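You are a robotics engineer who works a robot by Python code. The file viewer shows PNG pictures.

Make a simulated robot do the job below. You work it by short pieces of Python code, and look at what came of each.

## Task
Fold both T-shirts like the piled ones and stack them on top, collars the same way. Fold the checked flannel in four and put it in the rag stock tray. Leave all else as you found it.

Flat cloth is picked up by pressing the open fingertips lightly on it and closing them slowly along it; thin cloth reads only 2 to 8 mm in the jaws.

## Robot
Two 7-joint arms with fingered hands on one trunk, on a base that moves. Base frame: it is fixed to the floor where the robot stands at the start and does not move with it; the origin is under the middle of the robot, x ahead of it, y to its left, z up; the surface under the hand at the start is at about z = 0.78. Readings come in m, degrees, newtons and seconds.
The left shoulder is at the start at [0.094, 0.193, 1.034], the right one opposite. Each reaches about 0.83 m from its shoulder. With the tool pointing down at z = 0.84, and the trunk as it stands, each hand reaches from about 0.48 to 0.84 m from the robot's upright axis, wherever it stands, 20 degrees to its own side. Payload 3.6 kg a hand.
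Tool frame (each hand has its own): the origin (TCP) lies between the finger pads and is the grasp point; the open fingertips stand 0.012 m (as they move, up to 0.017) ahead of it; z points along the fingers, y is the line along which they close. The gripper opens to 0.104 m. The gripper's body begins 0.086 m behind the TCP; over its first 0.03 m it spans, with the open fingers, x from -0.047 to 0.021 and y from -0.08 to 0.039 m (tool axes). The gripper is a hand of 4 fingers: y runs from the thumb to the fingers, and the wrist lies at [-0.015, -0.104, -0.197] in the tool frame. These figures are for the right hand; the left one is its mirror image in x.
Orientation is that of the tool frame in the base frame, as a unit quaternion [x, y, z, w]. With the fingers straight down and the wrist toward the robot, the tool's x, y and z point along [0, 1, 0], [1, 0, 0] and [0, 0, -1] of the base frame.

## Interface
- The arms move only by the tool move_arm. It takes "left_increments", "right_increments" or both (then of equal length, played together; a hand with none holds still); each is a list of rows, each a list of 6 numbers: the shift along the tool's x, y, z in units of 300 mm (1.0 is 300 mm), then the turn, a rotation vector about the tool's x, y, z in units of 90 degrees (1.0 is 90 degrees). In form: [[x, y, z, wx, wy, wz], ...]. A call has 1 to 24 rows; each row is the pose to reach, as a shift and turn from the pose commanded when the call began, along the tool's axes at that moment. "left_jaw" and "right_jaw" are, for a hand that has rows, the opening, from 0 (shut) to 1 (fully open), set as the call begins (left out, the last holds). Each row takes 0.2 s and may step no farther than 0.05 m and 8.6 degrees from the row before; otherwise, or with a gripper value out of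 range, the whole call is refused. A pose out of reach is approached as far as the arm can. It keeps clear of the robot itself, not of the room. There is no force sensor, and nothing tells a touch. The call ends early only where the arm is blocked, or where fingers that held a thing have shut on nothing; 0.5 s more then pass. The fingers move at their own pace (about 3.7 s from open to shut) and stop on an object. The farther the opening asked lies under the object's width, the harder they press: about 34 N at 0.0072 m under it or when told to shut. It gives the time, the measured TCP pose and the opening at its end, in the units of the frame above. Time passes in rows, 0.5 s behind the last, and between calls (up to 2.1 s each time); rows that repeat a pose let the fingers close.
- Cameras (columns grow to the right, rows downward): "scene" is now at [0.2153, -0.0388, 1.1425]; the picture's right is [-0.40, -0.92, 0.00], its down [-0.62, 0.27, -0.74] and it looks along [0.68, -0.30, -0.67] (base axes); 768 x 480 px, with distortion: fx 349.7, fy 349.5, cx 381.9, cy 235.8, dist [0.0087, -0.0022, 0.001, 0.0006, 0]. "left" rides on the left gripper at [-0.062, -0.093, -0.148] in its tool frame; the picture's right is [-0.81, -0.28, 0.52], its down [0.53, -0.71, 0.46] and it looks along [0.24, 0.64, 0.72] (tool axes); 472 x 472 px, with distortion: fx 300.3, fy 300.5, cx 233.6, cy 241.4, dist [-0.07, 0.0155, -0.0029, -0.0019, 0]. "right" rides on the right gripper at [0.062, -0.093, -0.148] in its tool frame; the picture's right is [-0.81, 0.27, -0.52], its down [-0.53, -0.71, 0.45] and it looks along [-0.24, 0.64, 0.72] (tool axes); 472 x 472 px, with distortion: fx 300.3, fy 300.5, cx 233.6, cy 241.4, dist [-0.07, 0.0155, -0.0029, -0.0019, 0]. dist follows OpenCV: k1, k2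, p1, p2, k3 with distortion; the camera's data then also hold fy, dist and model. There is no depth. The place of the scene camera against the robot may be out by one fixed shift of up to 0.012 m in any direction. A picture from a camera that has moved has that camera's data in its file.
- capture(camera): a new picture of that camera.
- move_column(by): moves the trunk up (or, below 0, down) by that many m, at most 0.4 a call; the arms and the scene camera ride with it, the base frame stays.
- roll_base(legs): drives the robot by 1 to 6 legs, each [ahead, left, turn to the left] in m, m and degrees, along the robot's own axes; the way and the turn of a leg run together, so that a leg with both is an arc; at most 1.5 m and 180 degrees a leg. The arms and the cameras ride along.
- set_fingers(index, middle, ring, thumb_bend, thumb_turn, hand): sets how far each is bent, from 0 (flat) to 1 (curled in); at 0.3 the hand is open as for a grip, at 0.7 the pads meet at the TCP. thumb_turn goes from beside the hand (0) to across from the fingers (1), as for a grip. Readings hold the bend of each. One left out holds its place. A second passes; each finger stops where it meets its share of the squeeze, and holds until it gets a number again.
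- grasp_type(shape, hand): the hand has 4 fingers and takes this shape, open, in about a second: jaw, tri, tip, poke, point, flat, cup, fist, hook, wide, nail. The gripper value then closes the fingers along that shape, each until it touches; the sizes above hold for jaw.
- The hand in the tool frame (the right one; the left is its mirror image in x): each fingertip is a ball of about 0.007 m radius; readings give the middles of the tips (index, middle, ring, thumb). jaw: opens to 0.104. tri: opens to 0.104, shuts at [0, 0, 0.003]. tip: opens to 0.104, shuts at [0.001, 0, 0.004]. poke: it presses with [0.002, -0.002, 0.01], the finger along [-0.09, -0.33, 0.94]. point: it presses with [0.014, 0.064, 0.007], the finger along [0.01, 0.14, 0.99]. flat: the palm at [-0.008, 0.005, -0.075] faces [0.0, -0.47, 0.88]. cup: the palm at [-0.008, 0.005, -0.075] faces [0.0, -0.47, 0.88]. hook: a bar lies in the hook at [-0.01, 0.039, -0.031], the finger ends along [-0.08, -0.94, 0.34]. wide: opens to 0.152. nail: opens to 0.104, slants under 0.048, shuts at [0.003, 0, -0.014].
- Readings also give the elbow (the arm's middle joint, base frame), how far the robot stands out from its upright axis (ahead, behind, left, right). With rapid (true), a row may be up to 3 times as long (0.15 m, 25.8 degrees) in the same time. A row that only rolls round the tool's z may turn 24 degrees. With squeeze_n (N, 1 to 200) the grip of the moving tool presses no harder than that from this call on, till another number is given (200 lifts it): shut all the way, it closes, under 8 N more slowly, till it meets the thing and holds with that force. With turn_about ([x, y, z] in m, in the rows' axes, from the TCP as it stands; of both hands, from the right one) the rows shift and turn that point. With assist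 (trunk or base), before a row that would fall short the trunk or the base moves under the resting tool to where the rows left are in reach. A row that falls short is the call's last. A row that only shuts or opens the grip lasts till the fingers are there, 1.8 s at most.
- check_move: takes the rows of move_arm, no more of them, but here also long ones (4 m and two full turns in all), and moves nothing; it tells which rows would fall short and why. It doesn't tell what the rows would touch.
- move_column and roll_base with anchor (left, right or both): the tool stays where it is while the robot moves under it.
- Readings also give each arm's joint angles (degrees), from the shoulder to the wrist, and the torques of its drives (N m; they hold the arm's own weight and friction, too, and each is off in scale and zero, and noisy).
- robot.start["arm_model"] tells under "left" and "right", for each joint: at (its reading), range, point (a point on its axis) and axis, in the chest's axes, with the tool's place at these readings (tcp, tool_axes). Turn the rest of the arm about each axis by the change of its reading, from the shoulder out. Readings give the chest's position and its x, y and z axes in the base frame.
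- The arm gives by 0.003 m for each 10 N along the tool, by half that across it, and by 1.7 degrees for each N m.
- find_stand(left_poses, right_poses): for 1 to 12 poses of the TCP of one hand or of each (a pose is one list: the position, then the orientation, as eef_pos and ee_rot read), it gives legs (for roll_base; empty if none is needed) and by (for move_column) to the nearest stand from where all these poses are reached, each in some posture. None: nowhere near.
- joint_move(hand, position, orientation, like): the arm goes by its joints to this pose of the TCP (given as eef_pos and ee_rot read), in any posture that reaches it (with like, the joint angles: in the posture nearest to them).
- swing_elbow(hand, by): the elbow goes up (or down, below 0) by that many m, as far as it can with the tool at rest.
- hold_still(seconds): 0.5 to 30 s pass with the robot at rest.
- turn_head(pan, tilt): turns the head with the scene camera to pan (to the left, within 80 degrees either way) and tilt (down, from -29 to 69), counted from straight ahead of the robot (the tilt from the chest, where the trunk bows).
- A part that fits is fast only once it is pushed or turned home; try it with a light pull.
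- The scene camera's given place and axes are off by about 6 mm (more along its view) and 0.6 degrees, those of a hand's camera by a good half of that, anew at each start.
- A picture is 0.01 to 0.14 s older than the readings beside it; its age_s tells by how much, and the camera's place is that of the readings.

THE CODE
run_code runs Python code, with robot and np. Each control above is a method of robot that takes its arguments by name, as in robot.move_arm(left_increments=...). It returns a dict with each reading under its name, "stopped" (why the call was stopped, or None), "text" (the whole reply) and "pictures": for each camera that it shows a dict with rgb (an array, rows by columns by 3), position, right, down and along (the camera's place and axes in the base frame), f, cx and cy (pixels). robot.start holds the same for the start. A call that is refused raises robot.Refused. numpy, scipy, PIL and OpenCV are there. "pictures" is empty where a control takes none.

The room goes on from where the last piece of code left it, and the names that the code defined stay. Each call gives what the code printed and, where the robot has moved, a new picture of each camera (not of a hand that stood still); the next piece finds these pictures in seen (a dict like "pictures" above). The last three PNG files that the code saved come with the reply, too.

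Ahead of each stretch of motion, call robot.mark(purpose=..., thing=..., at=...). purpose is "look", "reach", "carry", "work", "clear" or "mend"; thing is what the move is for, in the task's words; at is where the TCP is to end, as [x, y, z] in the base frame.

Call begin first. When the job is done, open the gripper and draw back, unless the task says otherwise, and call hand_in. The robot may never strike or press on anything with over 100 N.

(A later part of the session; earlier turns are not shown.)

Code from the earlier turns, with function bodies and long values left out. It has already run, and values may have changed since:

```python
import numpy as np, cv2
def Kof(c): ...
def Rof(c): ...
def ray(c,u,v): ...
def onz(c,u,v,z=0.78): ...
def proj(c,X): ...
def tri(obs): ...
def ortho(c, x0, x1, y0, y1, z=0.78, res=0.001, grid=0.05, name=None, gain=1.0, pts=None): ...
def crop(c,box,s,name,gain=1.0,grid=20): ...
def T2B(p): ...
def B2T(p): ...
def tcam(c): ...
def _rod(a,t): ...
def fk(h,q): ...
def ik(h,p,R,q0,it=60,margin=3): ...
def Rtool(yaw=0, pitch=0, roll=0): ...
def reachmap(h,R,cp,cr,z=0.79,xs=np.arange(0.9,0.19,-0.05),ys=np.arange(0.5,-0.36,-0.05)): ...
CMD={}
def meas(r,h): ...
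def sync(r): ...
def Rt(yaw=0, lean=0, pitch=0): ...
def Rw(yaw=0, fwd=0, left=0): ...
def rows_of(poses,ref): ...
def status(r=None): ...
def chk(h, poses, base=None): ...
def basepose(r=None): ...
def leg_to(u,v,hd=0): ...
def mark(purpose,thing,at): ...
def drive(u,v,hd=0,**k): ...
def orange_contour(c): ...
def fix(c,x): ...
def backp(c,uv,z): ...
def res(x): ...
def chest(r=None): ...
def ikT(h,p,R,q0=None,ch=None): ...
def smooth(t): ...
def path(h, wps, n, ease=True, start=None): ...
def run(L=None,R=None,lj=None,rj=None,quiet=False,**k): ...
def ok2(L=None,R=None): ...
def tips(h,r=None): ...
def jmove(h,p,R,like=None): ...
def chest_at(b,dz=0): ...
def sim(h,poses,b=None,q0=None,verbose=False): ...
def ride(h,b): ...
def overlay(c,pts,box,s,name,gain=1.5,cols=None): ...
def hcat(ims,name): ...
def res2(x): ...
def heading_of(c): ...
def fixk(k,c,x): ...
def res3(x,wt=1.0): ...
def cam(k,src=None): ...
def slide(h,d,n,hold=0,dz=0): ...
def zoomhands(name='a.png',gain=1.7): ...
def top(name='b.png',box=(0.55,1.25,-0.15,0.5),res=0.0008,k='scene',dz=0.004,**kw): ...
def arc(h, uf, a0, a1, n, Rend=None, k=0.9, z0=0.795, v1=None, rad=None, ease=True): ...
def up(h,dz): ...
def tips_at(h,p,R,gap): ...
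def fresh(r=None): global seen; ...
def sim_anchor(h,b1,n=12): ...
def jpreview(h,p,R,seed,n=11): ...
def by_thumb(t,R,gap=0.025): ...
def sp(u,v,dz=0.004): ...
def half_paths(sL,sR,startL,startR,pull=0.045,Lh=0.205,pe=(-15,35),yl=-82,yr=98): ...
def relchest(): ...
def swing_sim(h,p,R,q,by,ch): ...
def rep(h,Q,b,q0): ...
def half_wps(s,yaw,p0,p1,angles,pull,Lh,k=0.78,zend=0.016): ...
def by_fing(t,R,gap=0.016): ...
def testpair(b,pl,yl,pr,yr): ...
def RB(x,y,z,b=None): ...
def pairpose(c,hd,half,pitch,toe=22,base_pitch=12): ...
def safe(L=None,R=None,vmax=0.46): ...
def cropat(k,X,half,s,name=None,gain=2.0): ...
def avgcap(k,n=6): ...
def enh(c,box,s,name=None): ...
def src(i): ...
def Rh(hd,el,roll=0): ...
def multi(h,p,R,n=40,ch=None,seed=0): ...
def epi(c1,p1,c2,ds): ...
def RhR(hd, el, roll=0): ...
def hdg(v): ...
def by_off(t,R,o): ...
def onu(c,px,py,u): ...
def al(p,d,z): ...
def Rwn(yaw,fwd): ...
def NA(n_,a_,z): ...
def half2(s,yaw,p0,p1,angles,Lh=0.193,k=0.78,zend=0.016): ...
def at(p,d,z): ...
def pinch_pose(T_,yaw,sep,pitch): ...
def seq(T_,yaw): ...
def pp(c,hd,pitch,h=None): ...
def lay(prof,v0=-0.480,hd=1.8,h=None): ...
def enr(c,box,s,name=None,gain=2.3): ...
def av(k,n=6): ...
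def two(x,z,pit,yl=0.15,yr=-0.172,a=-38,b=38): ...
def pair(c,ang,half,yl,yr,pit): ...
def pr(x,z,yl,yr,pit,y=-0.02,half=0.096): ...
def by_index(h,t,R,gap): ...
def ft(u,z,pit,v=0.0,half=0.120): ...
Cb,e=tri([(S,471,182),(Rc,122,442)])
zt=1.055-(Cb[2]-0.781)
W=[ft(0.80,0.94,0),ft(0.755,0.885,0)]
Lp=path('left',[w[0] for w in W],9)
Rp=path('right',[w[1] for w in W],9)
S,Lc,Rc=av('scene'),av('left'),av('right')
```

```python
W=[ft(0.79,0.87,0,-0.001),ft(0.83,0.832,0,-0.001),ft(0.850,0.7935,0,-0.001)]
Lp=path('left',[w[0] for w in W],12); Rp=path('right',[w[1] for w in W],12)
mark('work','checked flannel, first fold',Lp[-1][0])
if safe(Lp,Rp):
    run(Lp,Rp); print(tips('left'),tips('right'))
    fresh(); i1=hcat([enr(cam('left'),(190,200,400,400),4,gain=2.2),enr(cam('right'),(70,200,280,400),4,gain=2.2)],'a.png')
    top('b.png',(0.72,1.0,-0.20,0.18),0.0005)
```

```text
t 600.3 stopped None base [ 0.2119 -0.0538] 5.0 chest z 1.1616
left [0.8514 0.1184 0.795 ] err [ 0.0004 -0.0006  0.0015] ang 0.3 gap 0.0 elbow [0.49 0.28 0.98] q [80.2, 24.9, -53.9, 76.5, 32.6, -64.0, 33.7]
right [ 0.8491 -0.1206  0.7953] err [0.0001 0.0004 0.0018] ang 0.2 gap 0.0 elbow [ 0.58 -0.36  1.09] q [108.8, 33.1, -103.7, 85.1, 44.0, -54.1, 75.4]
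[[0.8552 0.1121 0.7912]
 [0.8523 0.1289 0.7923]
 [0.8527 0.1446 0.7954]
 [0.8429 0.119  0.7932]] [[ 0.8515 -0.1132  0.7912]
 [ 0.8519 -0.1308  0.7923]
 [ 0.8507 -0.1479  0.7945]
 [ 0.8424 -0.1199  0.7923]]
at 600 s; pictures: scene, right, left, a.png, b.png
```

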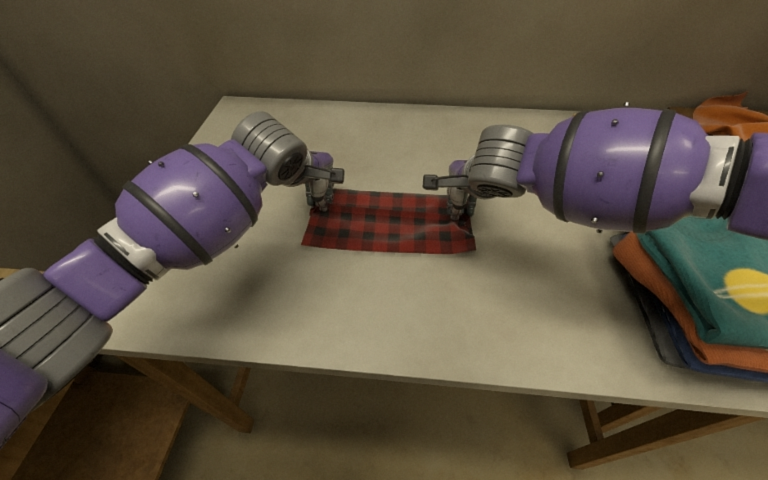

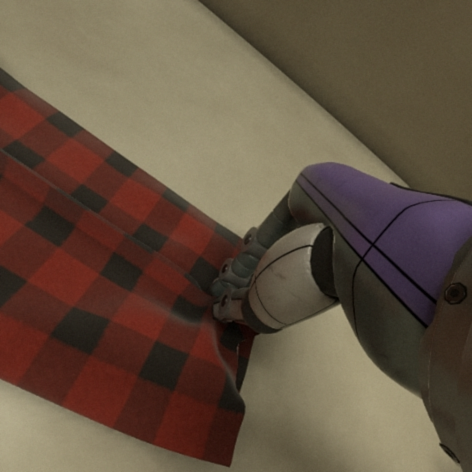

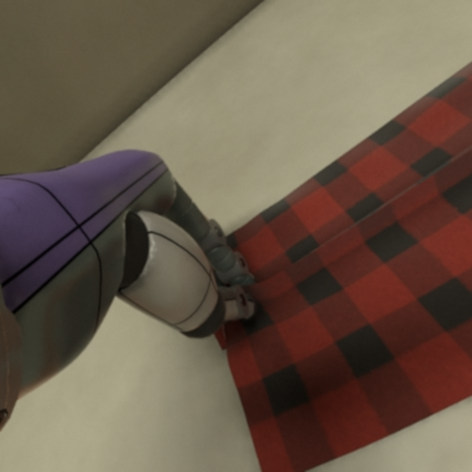

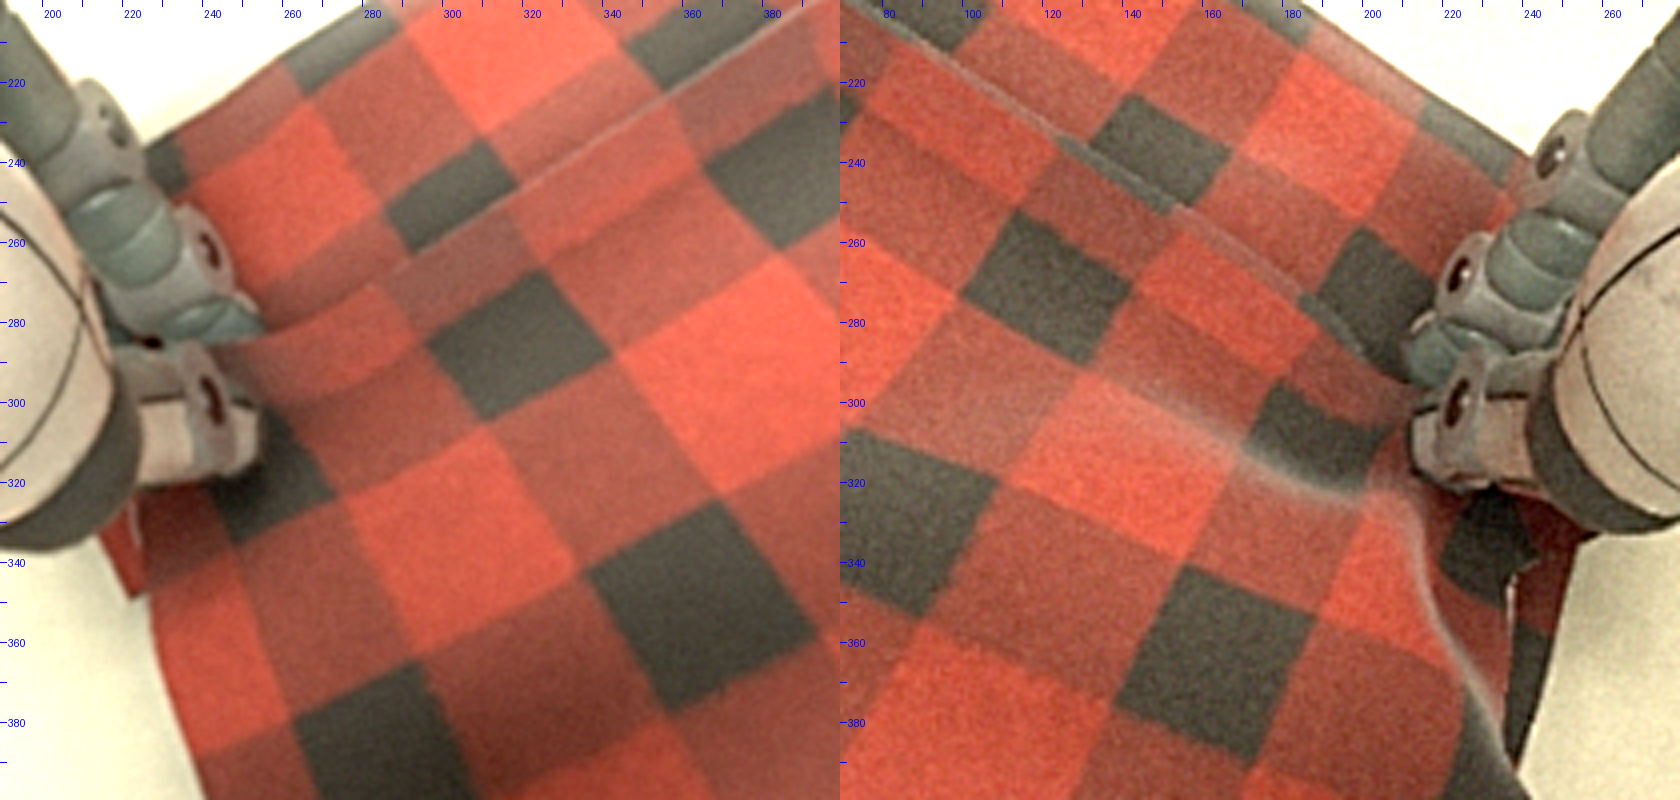

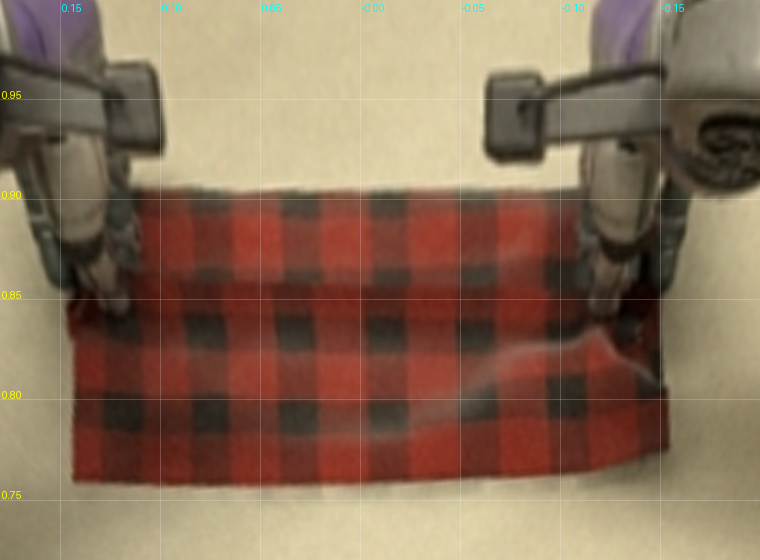

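```python
W=[ft(0.852,0.812,12,-0.001),ft(0.858,0.825,33,-0.001)]
Lp=path('left',[w[0] for w in W],8); Rp=path('right',[w[1] for w in W],8)
rep('left',Lp,None,None); rep('right',Rp,None,None)
mark('mend','checked flannel, first fold',Lp[-1][0])
if safe(Lp,Rp):
    run(Lp,Rp)
    S,Lc,Rc=av('scene'),av('left'),av('right')
    hcat([enr(Lc,(190,200,400,400),4,gain=2.4),enr(Rc,(70,200,280,400),4,gain=2.4)],'a.png')
    enr(S,(280,140,500,270),6,'b.png',gain=2.0)
```

```text
l err 0.000 elbow maxv [0.45 0.3  0.95] minz [0.42 0.3  0.93] q4 78..93 q6 -62..-41 q2 25..31 end [ 62.  30. -47.  93.  -8. -42.  56.]
r err 0.000 elbow maxv [ 0.58 -0.36  1.09] minz [ 0.56 -0.39  1.05] q4 87..99 q6 -64..-54 q2 33..38 end [  99.   39. -104.  100.  -10.  -64.  106.]
t 602.6 stopped None base [ 0.212  -0.0539] 5.0 chest z 1.1607
left [0.8583 0.1183 0.8246] err [-0.0007 -0.0007 -0.0004] ang 0.2 gap 0.0 elbow [0.42 0.3  0.93] q [62.3, 30.7, -47.8, 93.7, -7.7, -41.8, 56.1]
right [ 0.8568 -0.1201  0.8253] err [-0.0002  0.0009  0.0003] ang 0.2 gap 0.0 elbow [ 0.56 -0.39  1.05] q [98.5, 38.8, -103.0, 99.9, -9.8, -64.2, 105.8]
at 603 s; pictures: scene, right, left, a.png, b.png
```

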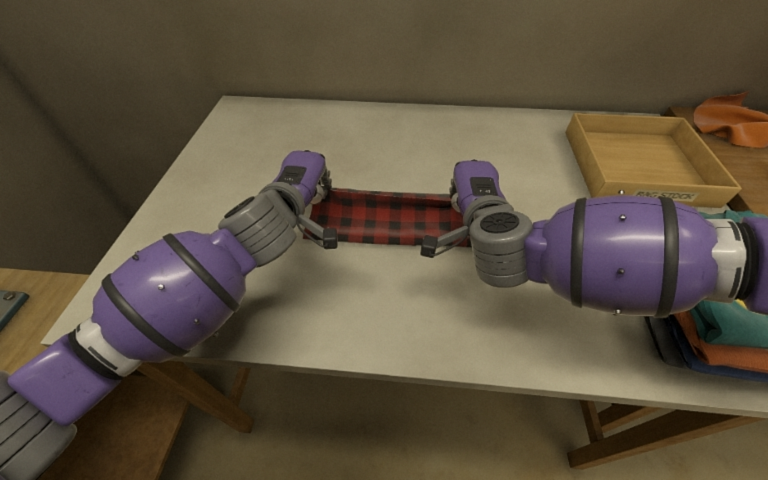

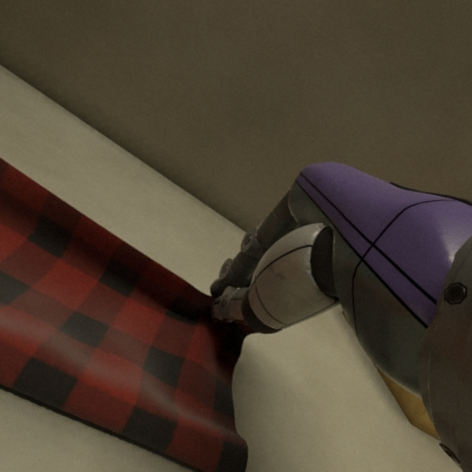

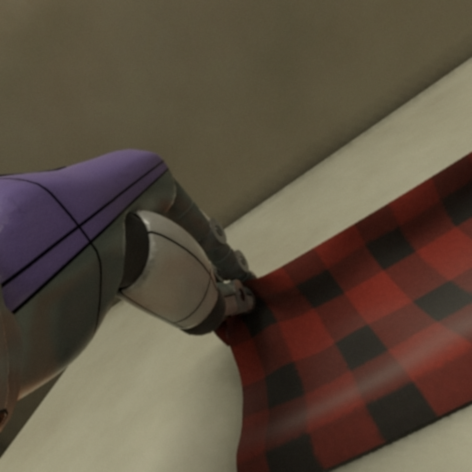

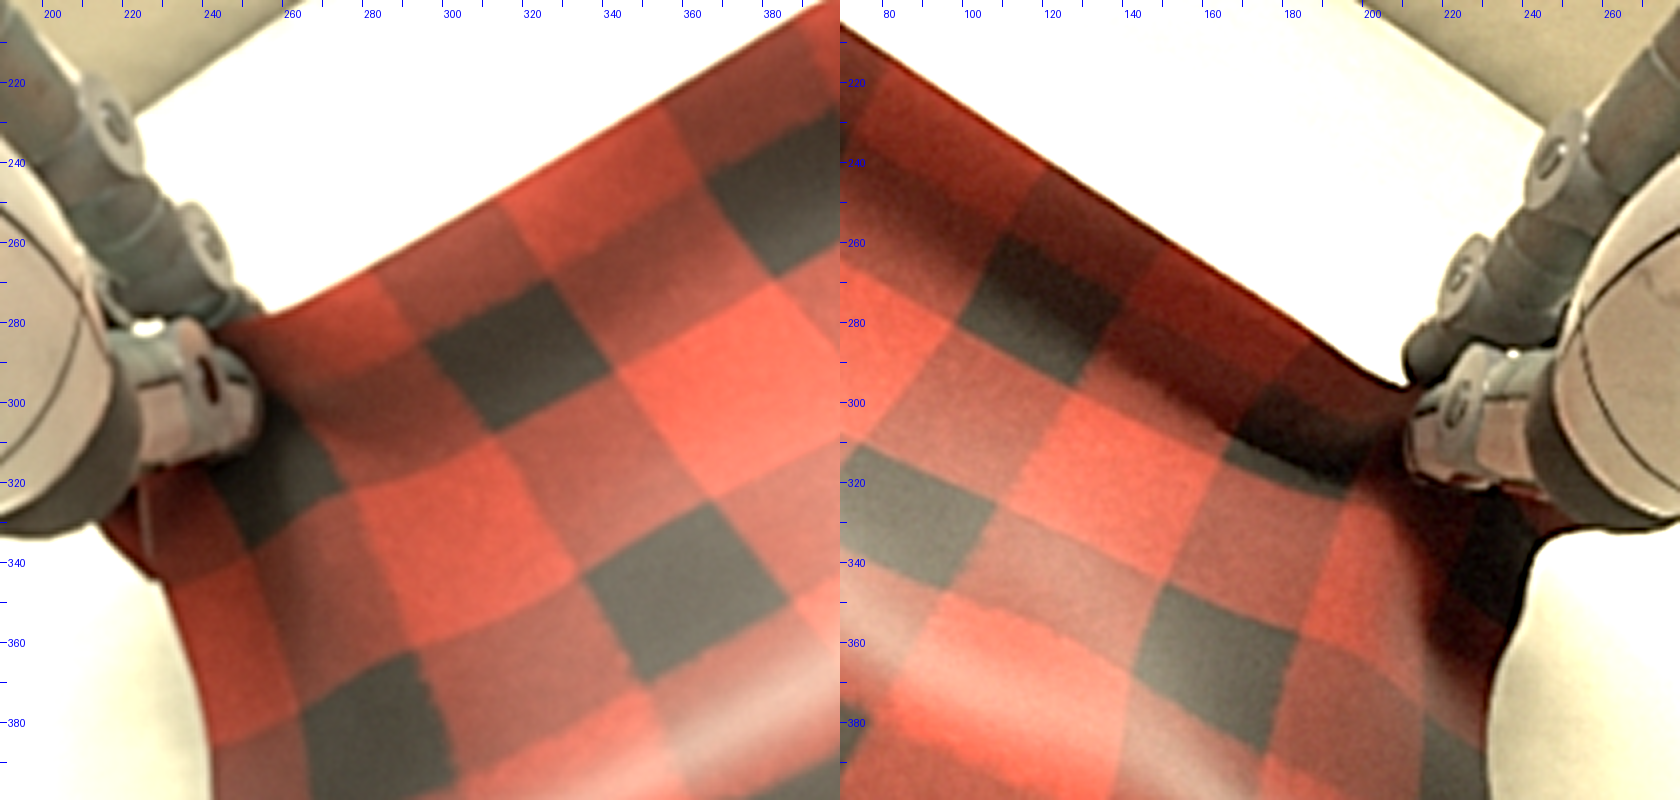

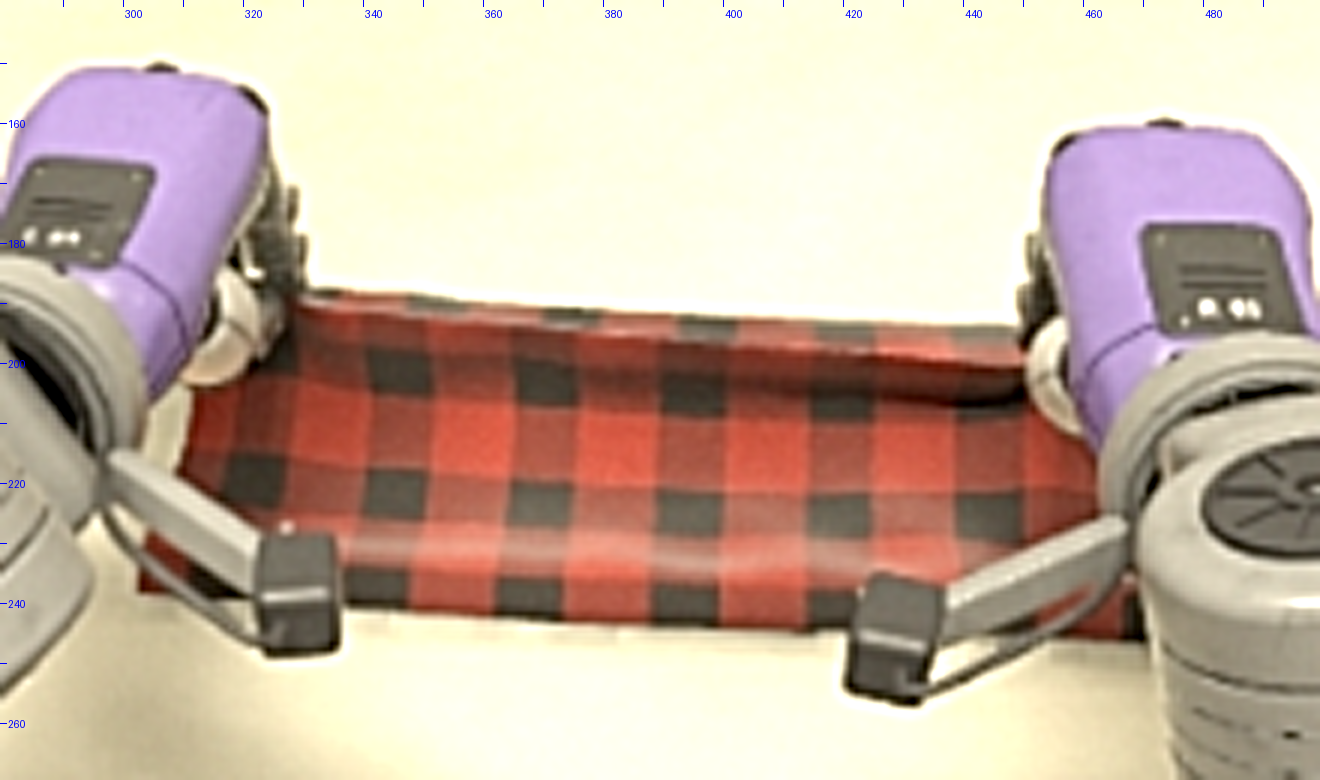

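```python
W=[ft(0.828,0.852,25,-0.001)]
Lp=path('left',[w[0] for w in W],5); Rp=path('right',[w[1] for w in W],5)
mark('clear','checked flannel, first fold',Lp[-1][0])
if safe(Lp,Rp):
    run(Lp,Rp,quiet=True)
    W=[ft(0.84,0.865,18,-0.001)]
    Lp=path('left',[w[0] for w in W],7); Rp=path('right',[w[1] for w in W],7)
    run(Lp,Rp,0.39,0.39)
    S,Lc,Rc=av('scene'),av('left'),av('right')
    hcat([ortho(c,0.72,1.0,-0.20,0.18,z=0.786,res=0.0006,gain=1.9,grid=0.05) for c in (S,Lc,Rc)],'b.png')
```

```text
t 606.8 stopped None base [ 0.2119 -0.0538] 5.0 chest z 1.1608
left [0.8416 0.119  0.8651] err [ 0.0006 -0.      0.0001] ang 0.2 gap 0.0397 elbow [0.46 0.32 0.97] q [74.3, 33.7, -51.0, 98.8, 17.9, -61.1, 45.6]
right [ 0.8394 -0.1206  0.8643] err [ 0.0004  0.0004 -0.0007] ang 0.2 gap 0.0406 elbow [ 0.57 -0.4   1.1 ] q [109.0, 41.0, -100.9, 105.2, 19.3, -64.5, 90.8]
at 607 s; pictures: scene, right, left, b.png
```

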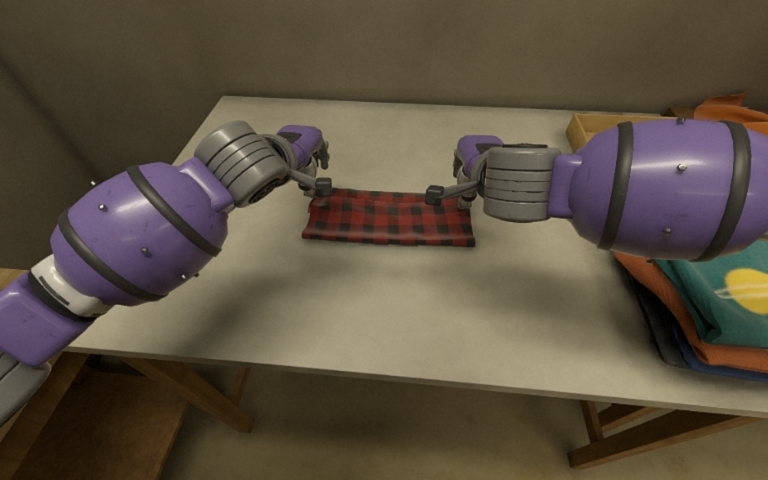

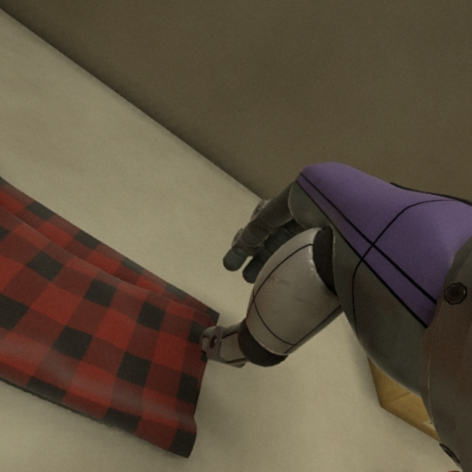

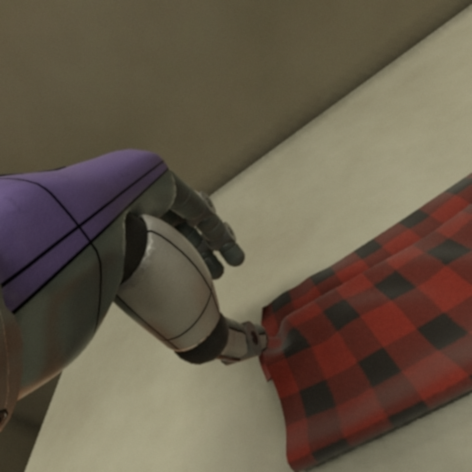

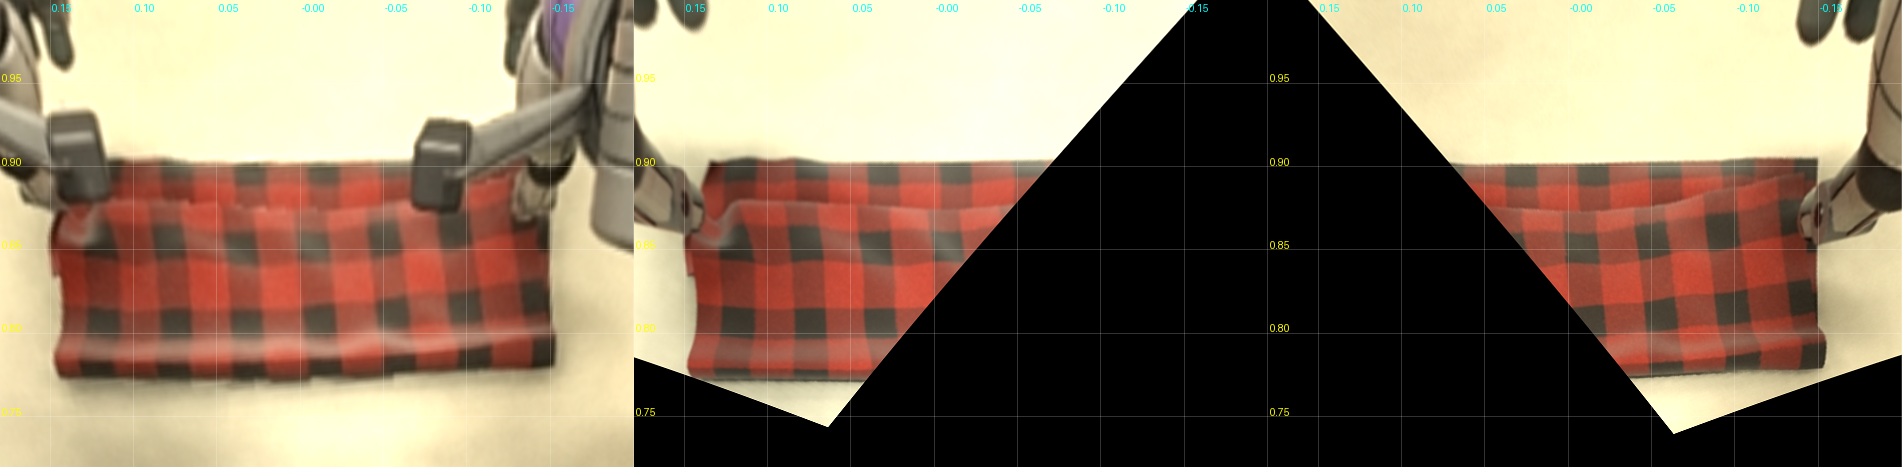

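```python
R_L=Rt(-3,0,2); R_R=Rt(3,0,2)
gL=by_thumb([0.829,0.088,0.7895],R_L,0.052); gR=by_thumb([0.836,-0.095,0.7895],R_R,0.052)
print(tips_at('left',*gL,0.052).round(4),tips_at('right',*gR,0.052).round(4))
Lp=path('left',[(gL[0]+[0,0,0.035],R_L),gL],9); Rp=path('right',[(gR[0]+[0,0,0.035],R_R),gR],9)
mark('mend','checked flannel, turned-under hem',gL[0])
if safe(Lp,Rp):
    run(Lp,Rp,0.5,0.5); print(tips('left'),tips('right'))
    fresh(); hcat([enr(cam('left'),(190,200,400,400),4,gain=2.4),enr(cam('right'),(70,200,280,400),4,gain=2.4)],'a.png')
```

```text
[[0.8946 0.0786 0.7908]
 [0.8955 0.0955 0.7908]
 [0.8962 0.1115 0.7948]
 [0.829  0.088  0.7895]] [[ 0.9016 -0.0856  0.7908]
 [ 0.9025 -0.1025  0.7908]
 [ 0.9032 -0.1185  0.7948]
 [ 0.836  -0.095   0.7895]]
t 609.0 stopped None base [ 0.2119 -0.0538] 5.0 chest z 1.1609
left [0.8624 0.0861 0.794 ] err [ 0.0006 -0.0002  0.0004] ang 0.2 gap 0.0505 elbow [0.5  0.25 0.98] q [80.5, 20.3, -54.5, 74.3, 27.8, -63.3, 36.2]
right [ 0.8694 -0.0926  0.7944] err [0.0006 0.0007 0.0008] ang 0.2 gap 0.0519 elbow [ 0.59 -0.33  1.09] q [108.0, 27.4, -102.8, 78.7, 42.7, -53.5, 75.6]
[[0.8958 0.079  0.7912]
 [0.8957 0.0951 0.7906]
 [0.8967 0.1125 0.7957]
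 [0.829  0.0881 0.7894]] [[ 0.9026 -0.085   0.7917]
 [ 0.9037 -0.1019  0.7918]
 [ 0.9045 -0.1179  0.7957]
 [ 0.835  -0.0952  0.7909]]
at 609 s; pictures: scene, right, left, a.png
```

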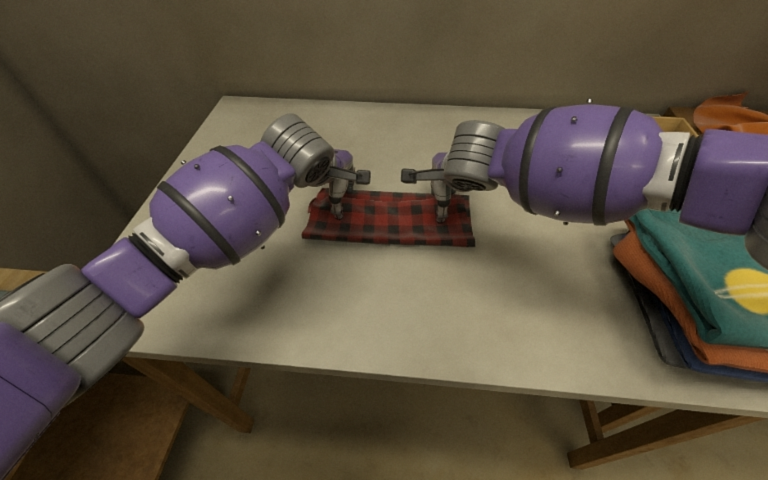

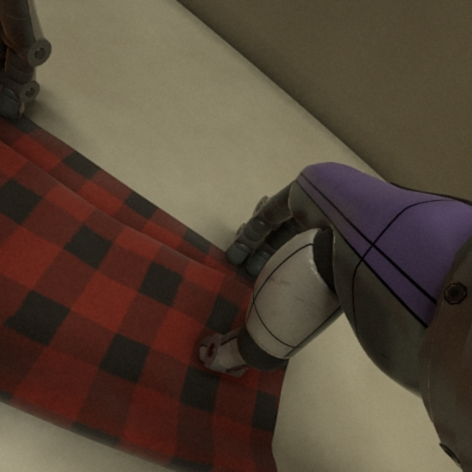

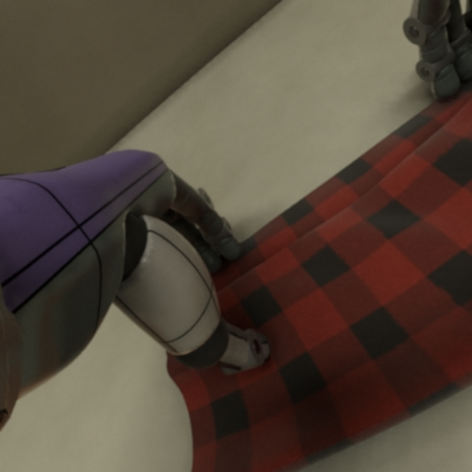

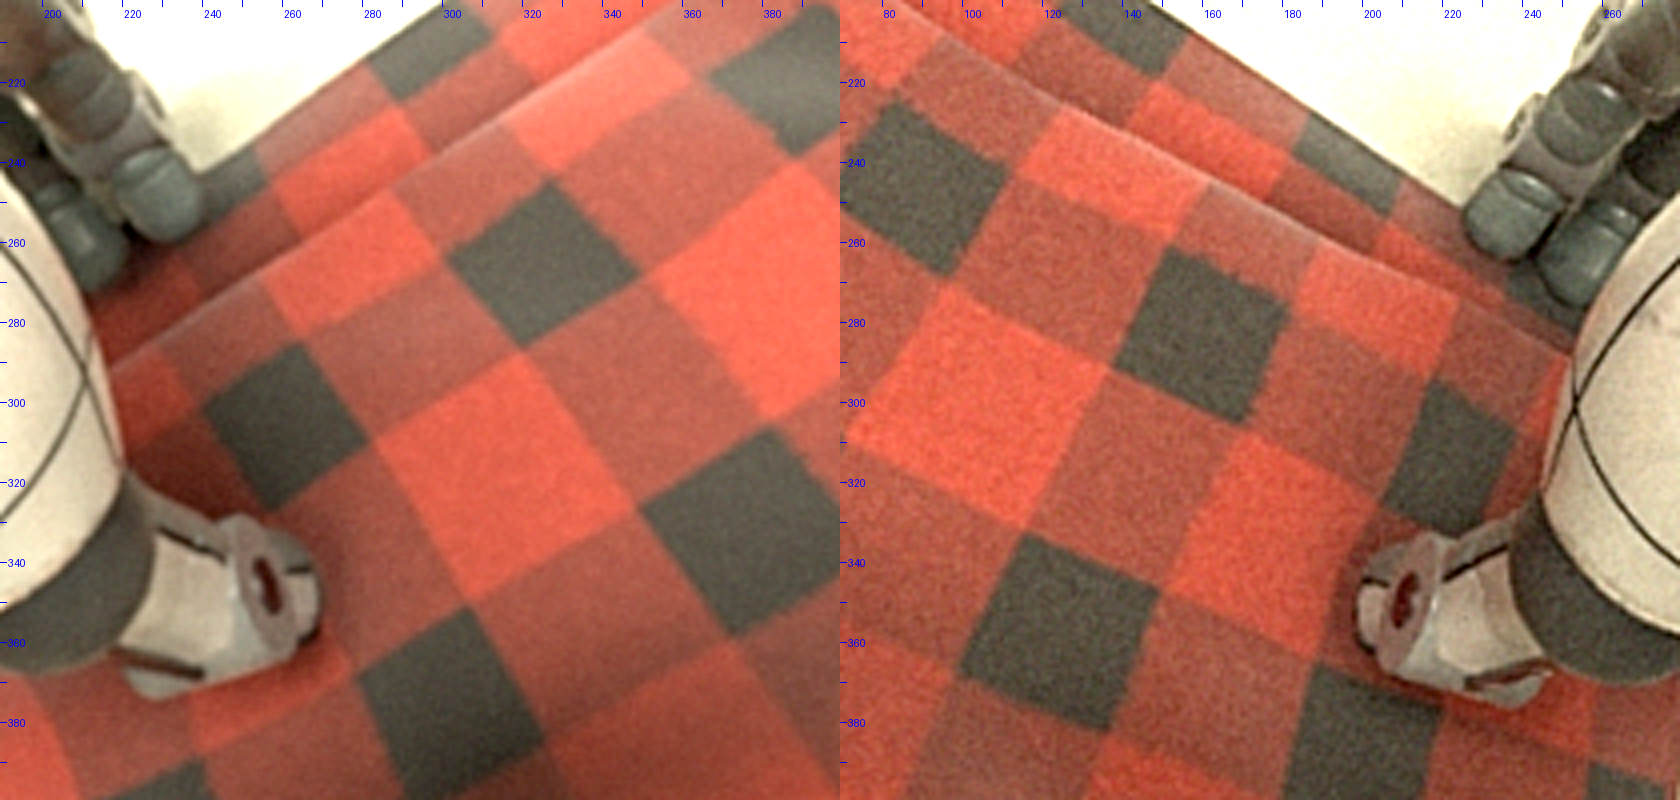

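```python
def flat_slide(h,d,n,hold,dz=0):
    p,R=CMD[h]; e=R[:,1]*np.array([1,1,0]); e/=np.linalg.norm(e)
    return [(p+(e*d+np.array([0,0,dz]))*min(1,(i+1)/n),R) for i in range(n+hold)]
run(flat_slide('left',-0.022,8,2,0.0),flat_slide('right',-0.022,8,2,0.0005),0,0); print(tips('left'),tips('right'))
fresh(); hcat([enr(cam('left'),(190,200,400,400),4,gain=2.4),enr(cam('right'),(70,200,280,400),4,gain=2.4)],'a.png')
```

```text
t 611.6 stopped None base [ 0.2119 -0.0538] 5.0 chest z 1.1612
left [0.8397 0.0874 0.796 ] err [-0.0001 -0.      0.0024] ang 0.3 gap 0.0 elbow [0.49 0.27 0.97] q [78.6, 23.8, -55.5, 81.9, 27.2, -65.8, 39.6]
right [ 0.8476 -0.0943  0.7959] err [0.0007 0.0001 0.0018] ang 0.2 gap 0.0 elbow [ 0.59 -0.34  1.09] q [107.6, 30.1, -102.5, 85.4, 39.8, -56.7, 79.1]
[[0.8445 0.0816 0.7915]
 [0.8429 0.0977 0.7919]
 [0.8416 0.1145 0.7963]
 [0.8273 0.0883 0.7912]] [[ 0.8511 -0.0875  0.7915]
 [ 0.8517 -0.105   0.7914]
 [ 0.8483 -0.1216  0.7947]
 [ 0.8357 -0.0953  0.7913]]
at 612 s; pictures: scene, right, left, a.png
```

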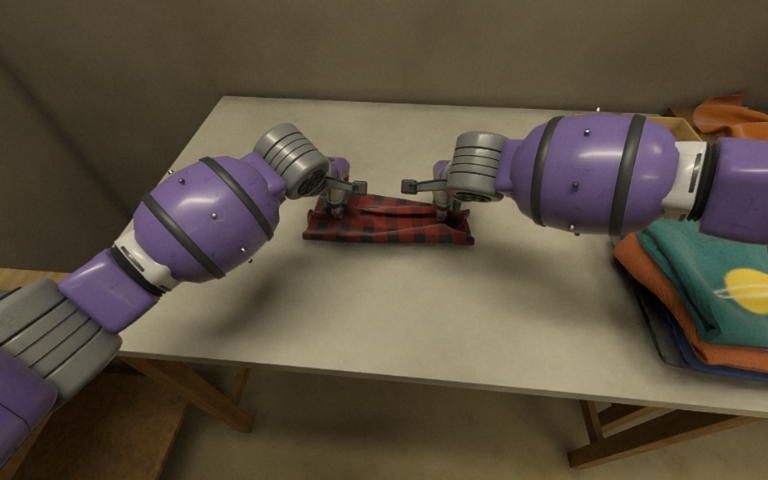

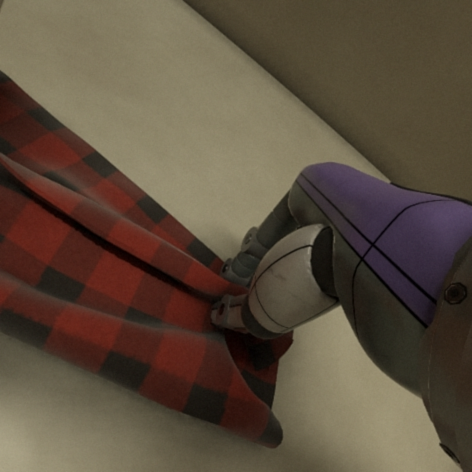

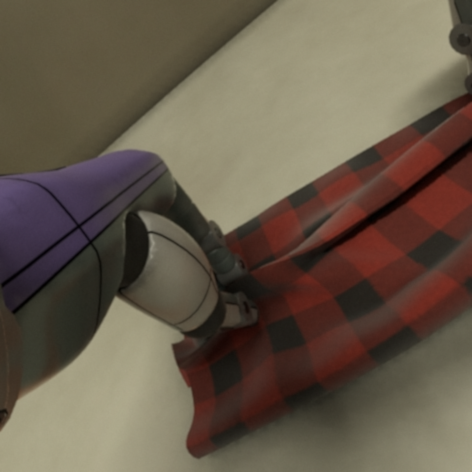

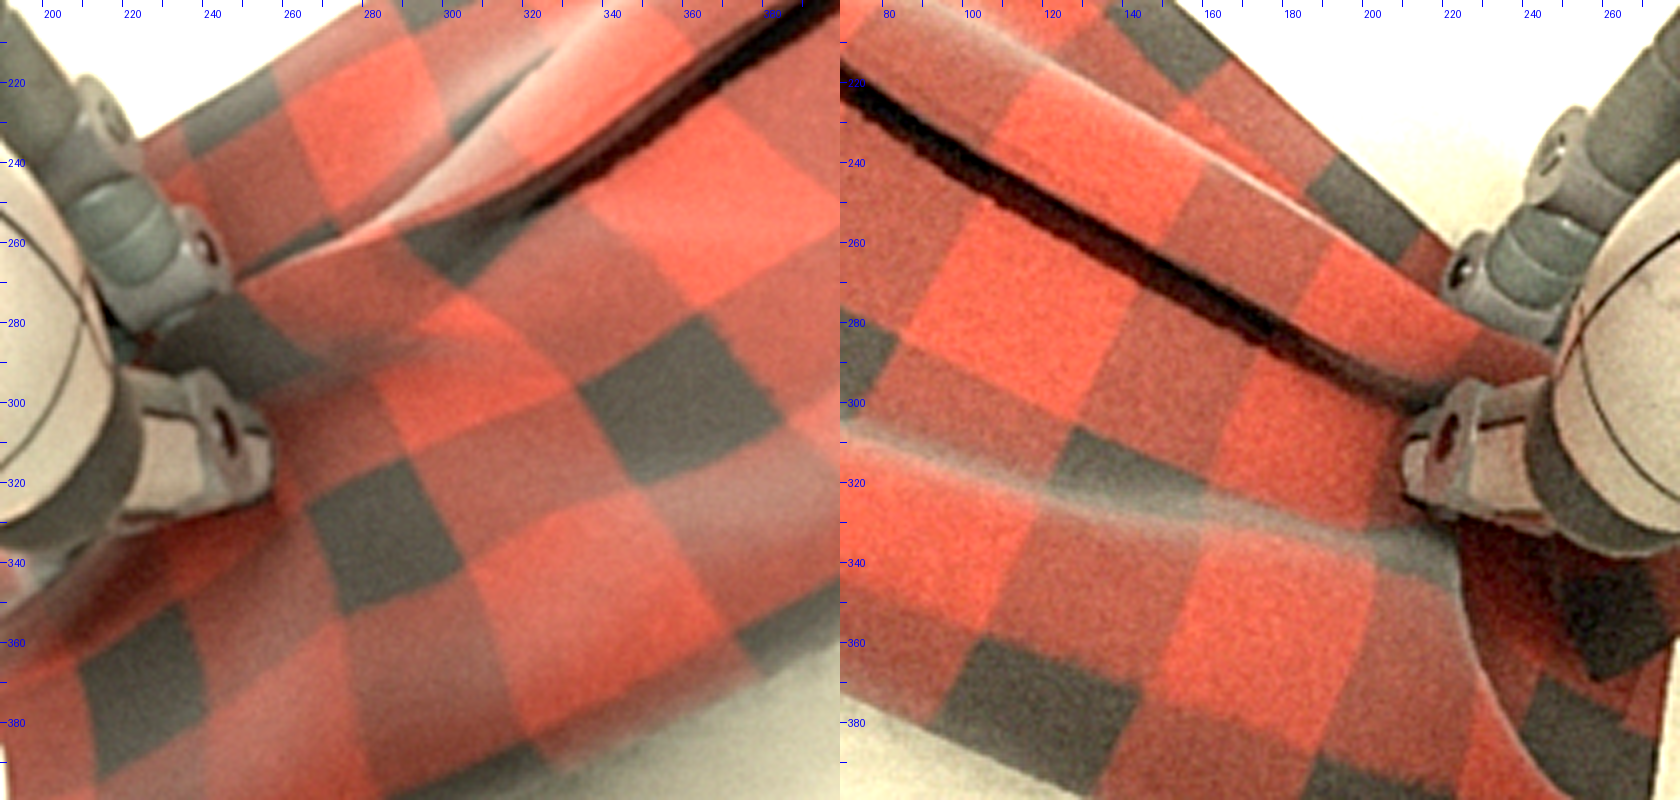

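```python
Lp=path('left',[(CMD['left'][0]+[-0.015,0,0.05],CMD['left'][1])],6); Rp=path('right',[(CMD['right'][0]+[-0.02,0,0.05],CMD['right'][1])],6)
if safe(Lp,Rp): run(Lp,Rp)
S,Lc,Rc=av('scene'),av('left'),av('right')
hcat([enr(Lc,(150,100,472,472),3,gain=2.4),enr(Rc,(0,100,322,472),3,gain=2.4)],'a.png')
enr(S,(280,140,500,270),6,'b.png',gain=2.0)
```

```text
t 614.0 stopped None base [ 0.212  -0.0539] 5.0 chest z 1.1614
left [0.825  0.0868 0.8432] err [ 0.0001 -0.0006 -0.0004] ang 0.3 gap 0.0 elbow [0.49 0.28 0.98] q [80.3, 26.3, -53.4, 90.7, 29.4, -73.9, 40.7]
right [ 0.827  -0.0947  0.844 ] err [ 0.0001 -0.0002 -0.0001] ang 0.1 gap 0.0 elbow [ 0.59 -0.36  1.11] q [112.4, 33.9, -101.3, 95.4, 42.7, -63.3, 79.8]
at 614 s; pictures: scene, right, left, a.png, b.png
```

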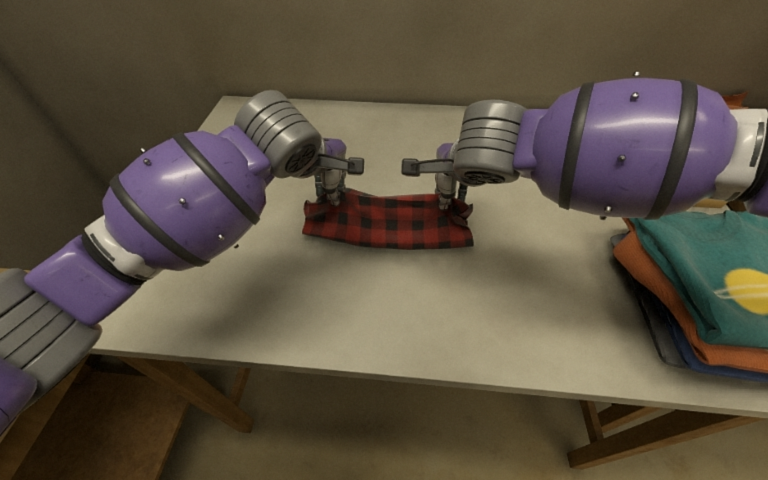

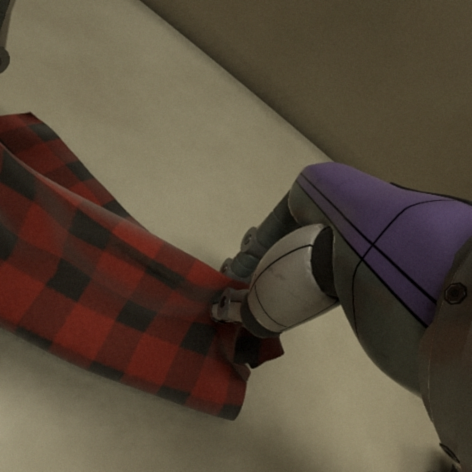

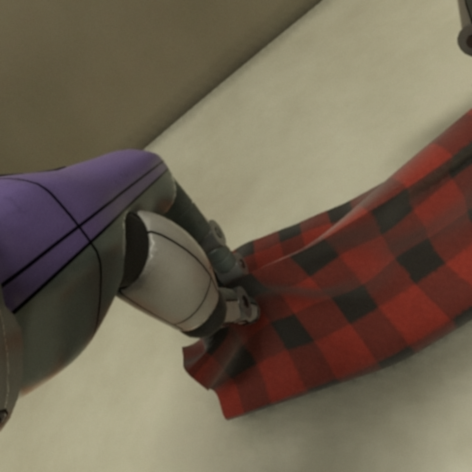

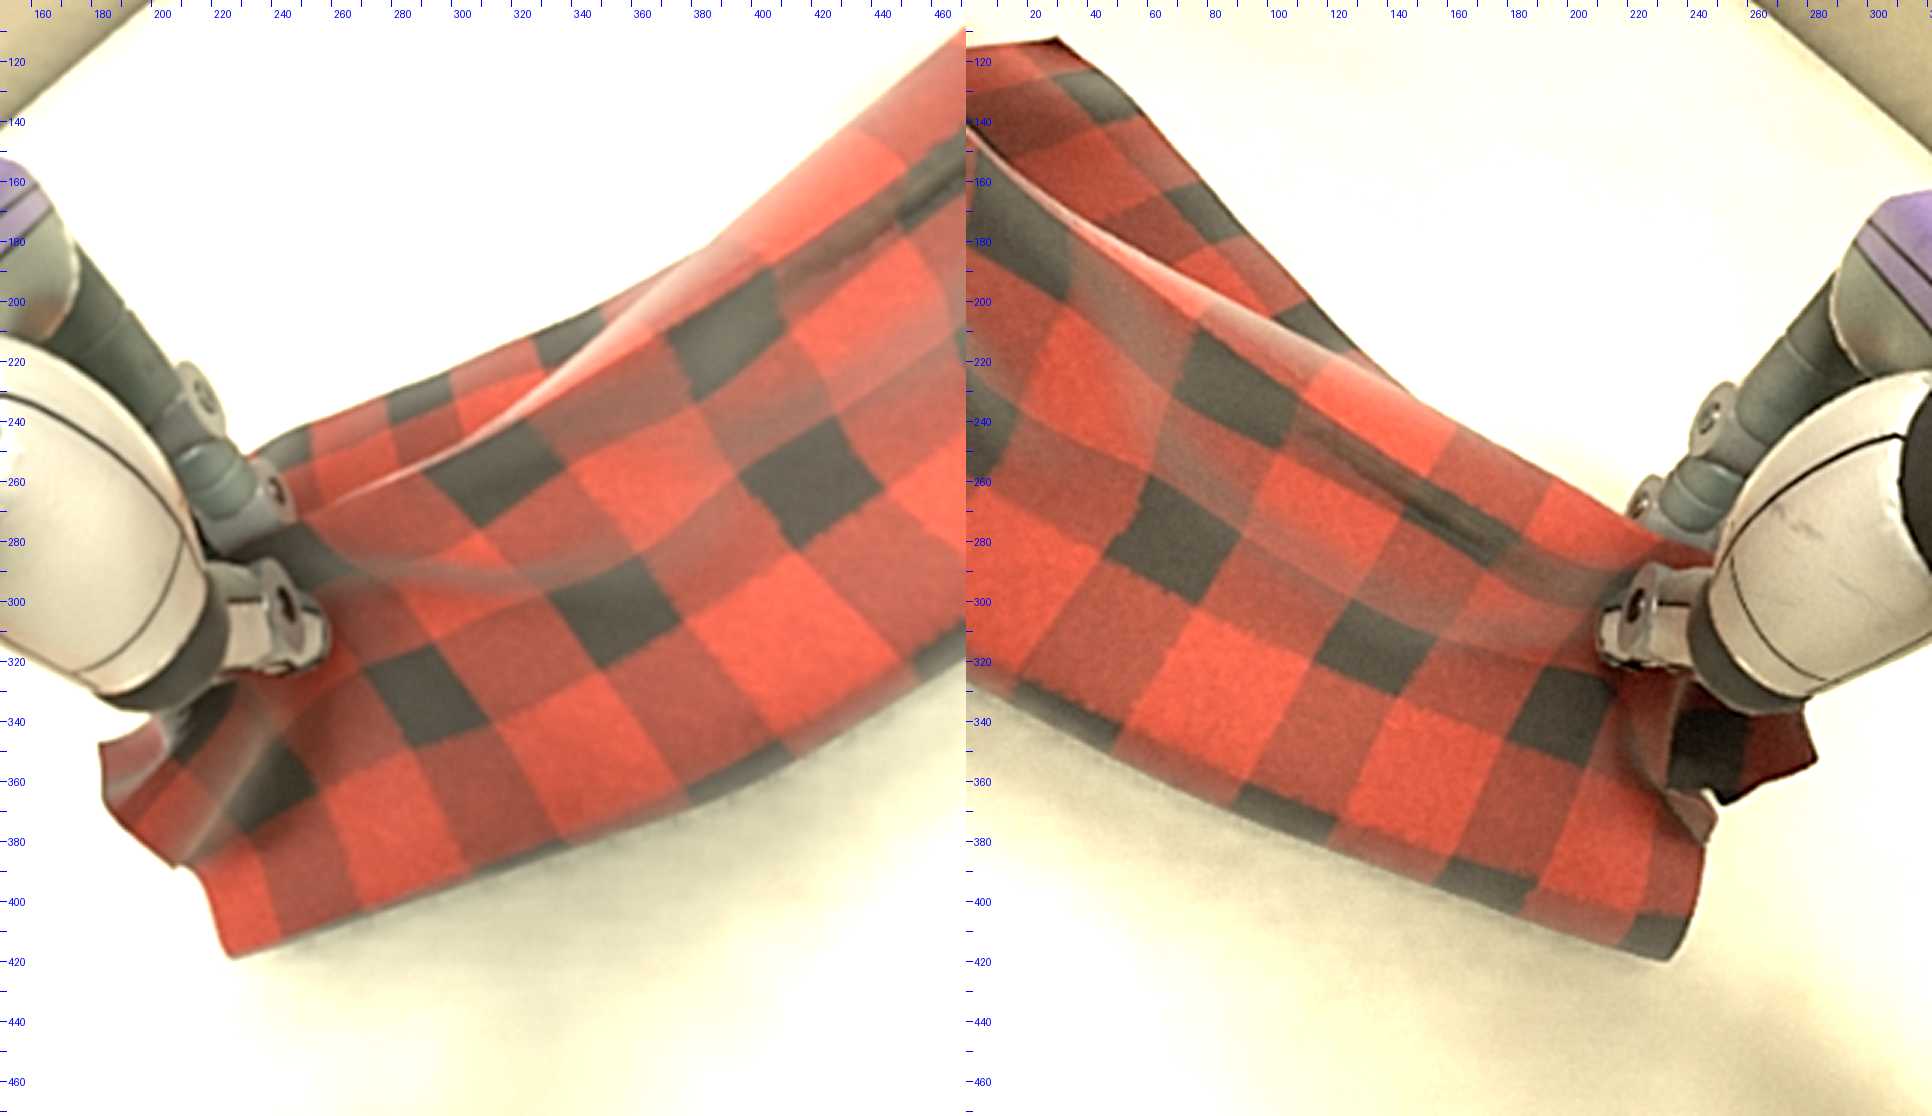

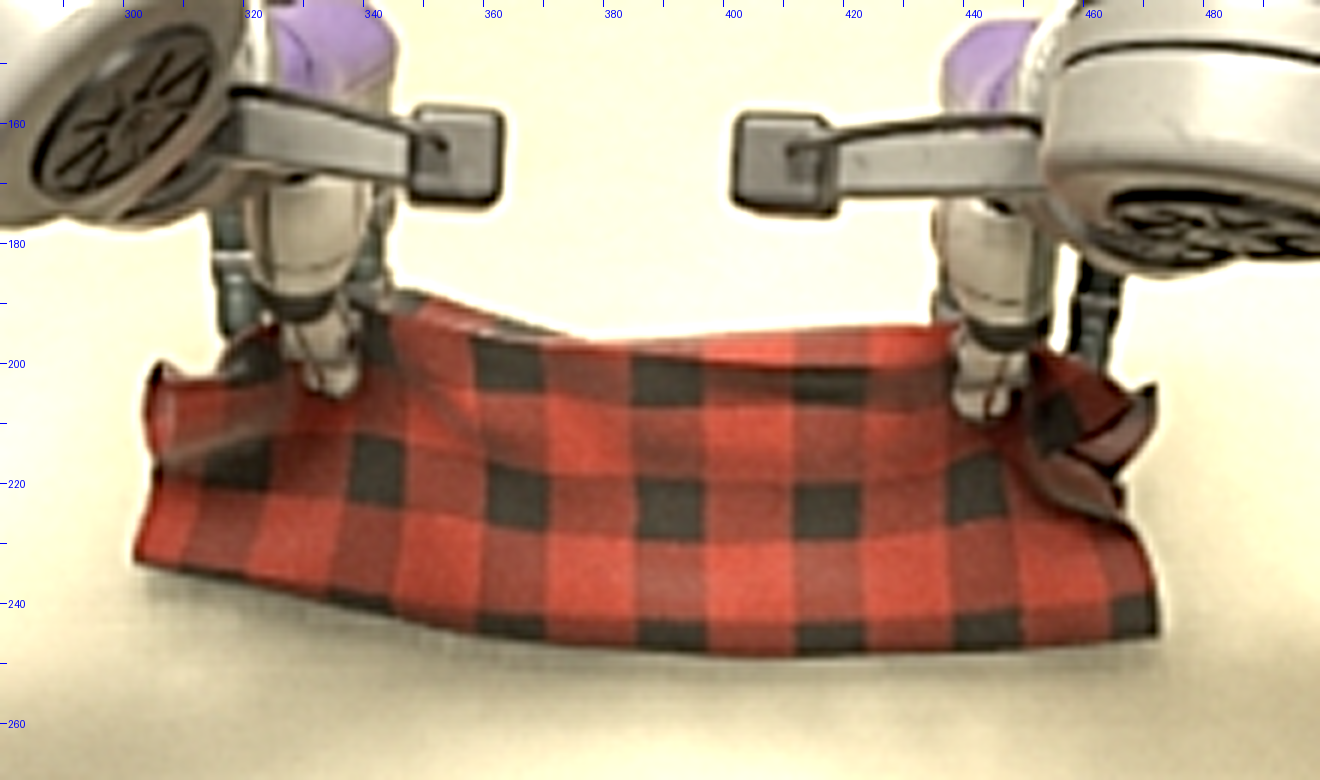

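```python
Lp=path('left',[(np.array([0.775,0.087,0.862]),CMD['left'][1])],6); Rp=path('right',[(np.array([0.777,-0.0945,0.862]),CMD['right'][1])],6)
if safe(Lp,Rp): run(Lp,Rp)
S,Lc,Rc=av('scene'),av('left'),av('right')
hcat([ortho(c,0.70,1.0,-0.20,0.18,z=0.786,res=0.0006,gain=1.9,grid=0.05) for c in (S,Lc,Rc)],'b.png')
```

```text
t 616.0 stopped None base [ 0.212  -0.0539] 5.0 chest z 1.1603
left [0.7753 0.0863 0.8621] err [ 0.0003 -0.0007  0.0001] ang 0.2 gap 0.0 elbow [0.47 0.31 0.98] q [77.2, 31.2, -51.9, 105.2, 29.4, -81.8, 45.3]
right [ 0.7778 -0.0947  0.8622] err [ 0.0008 -0.0002  0.0002] ang 0.1 gap 0.0 elbow [ 0.58 -0.38  1.12] q [114.4, 38.0, -101.5, 109.0, 41.2, -70.7, 85.9]
at 616 s; pictures: scene, right, left, b.png
```

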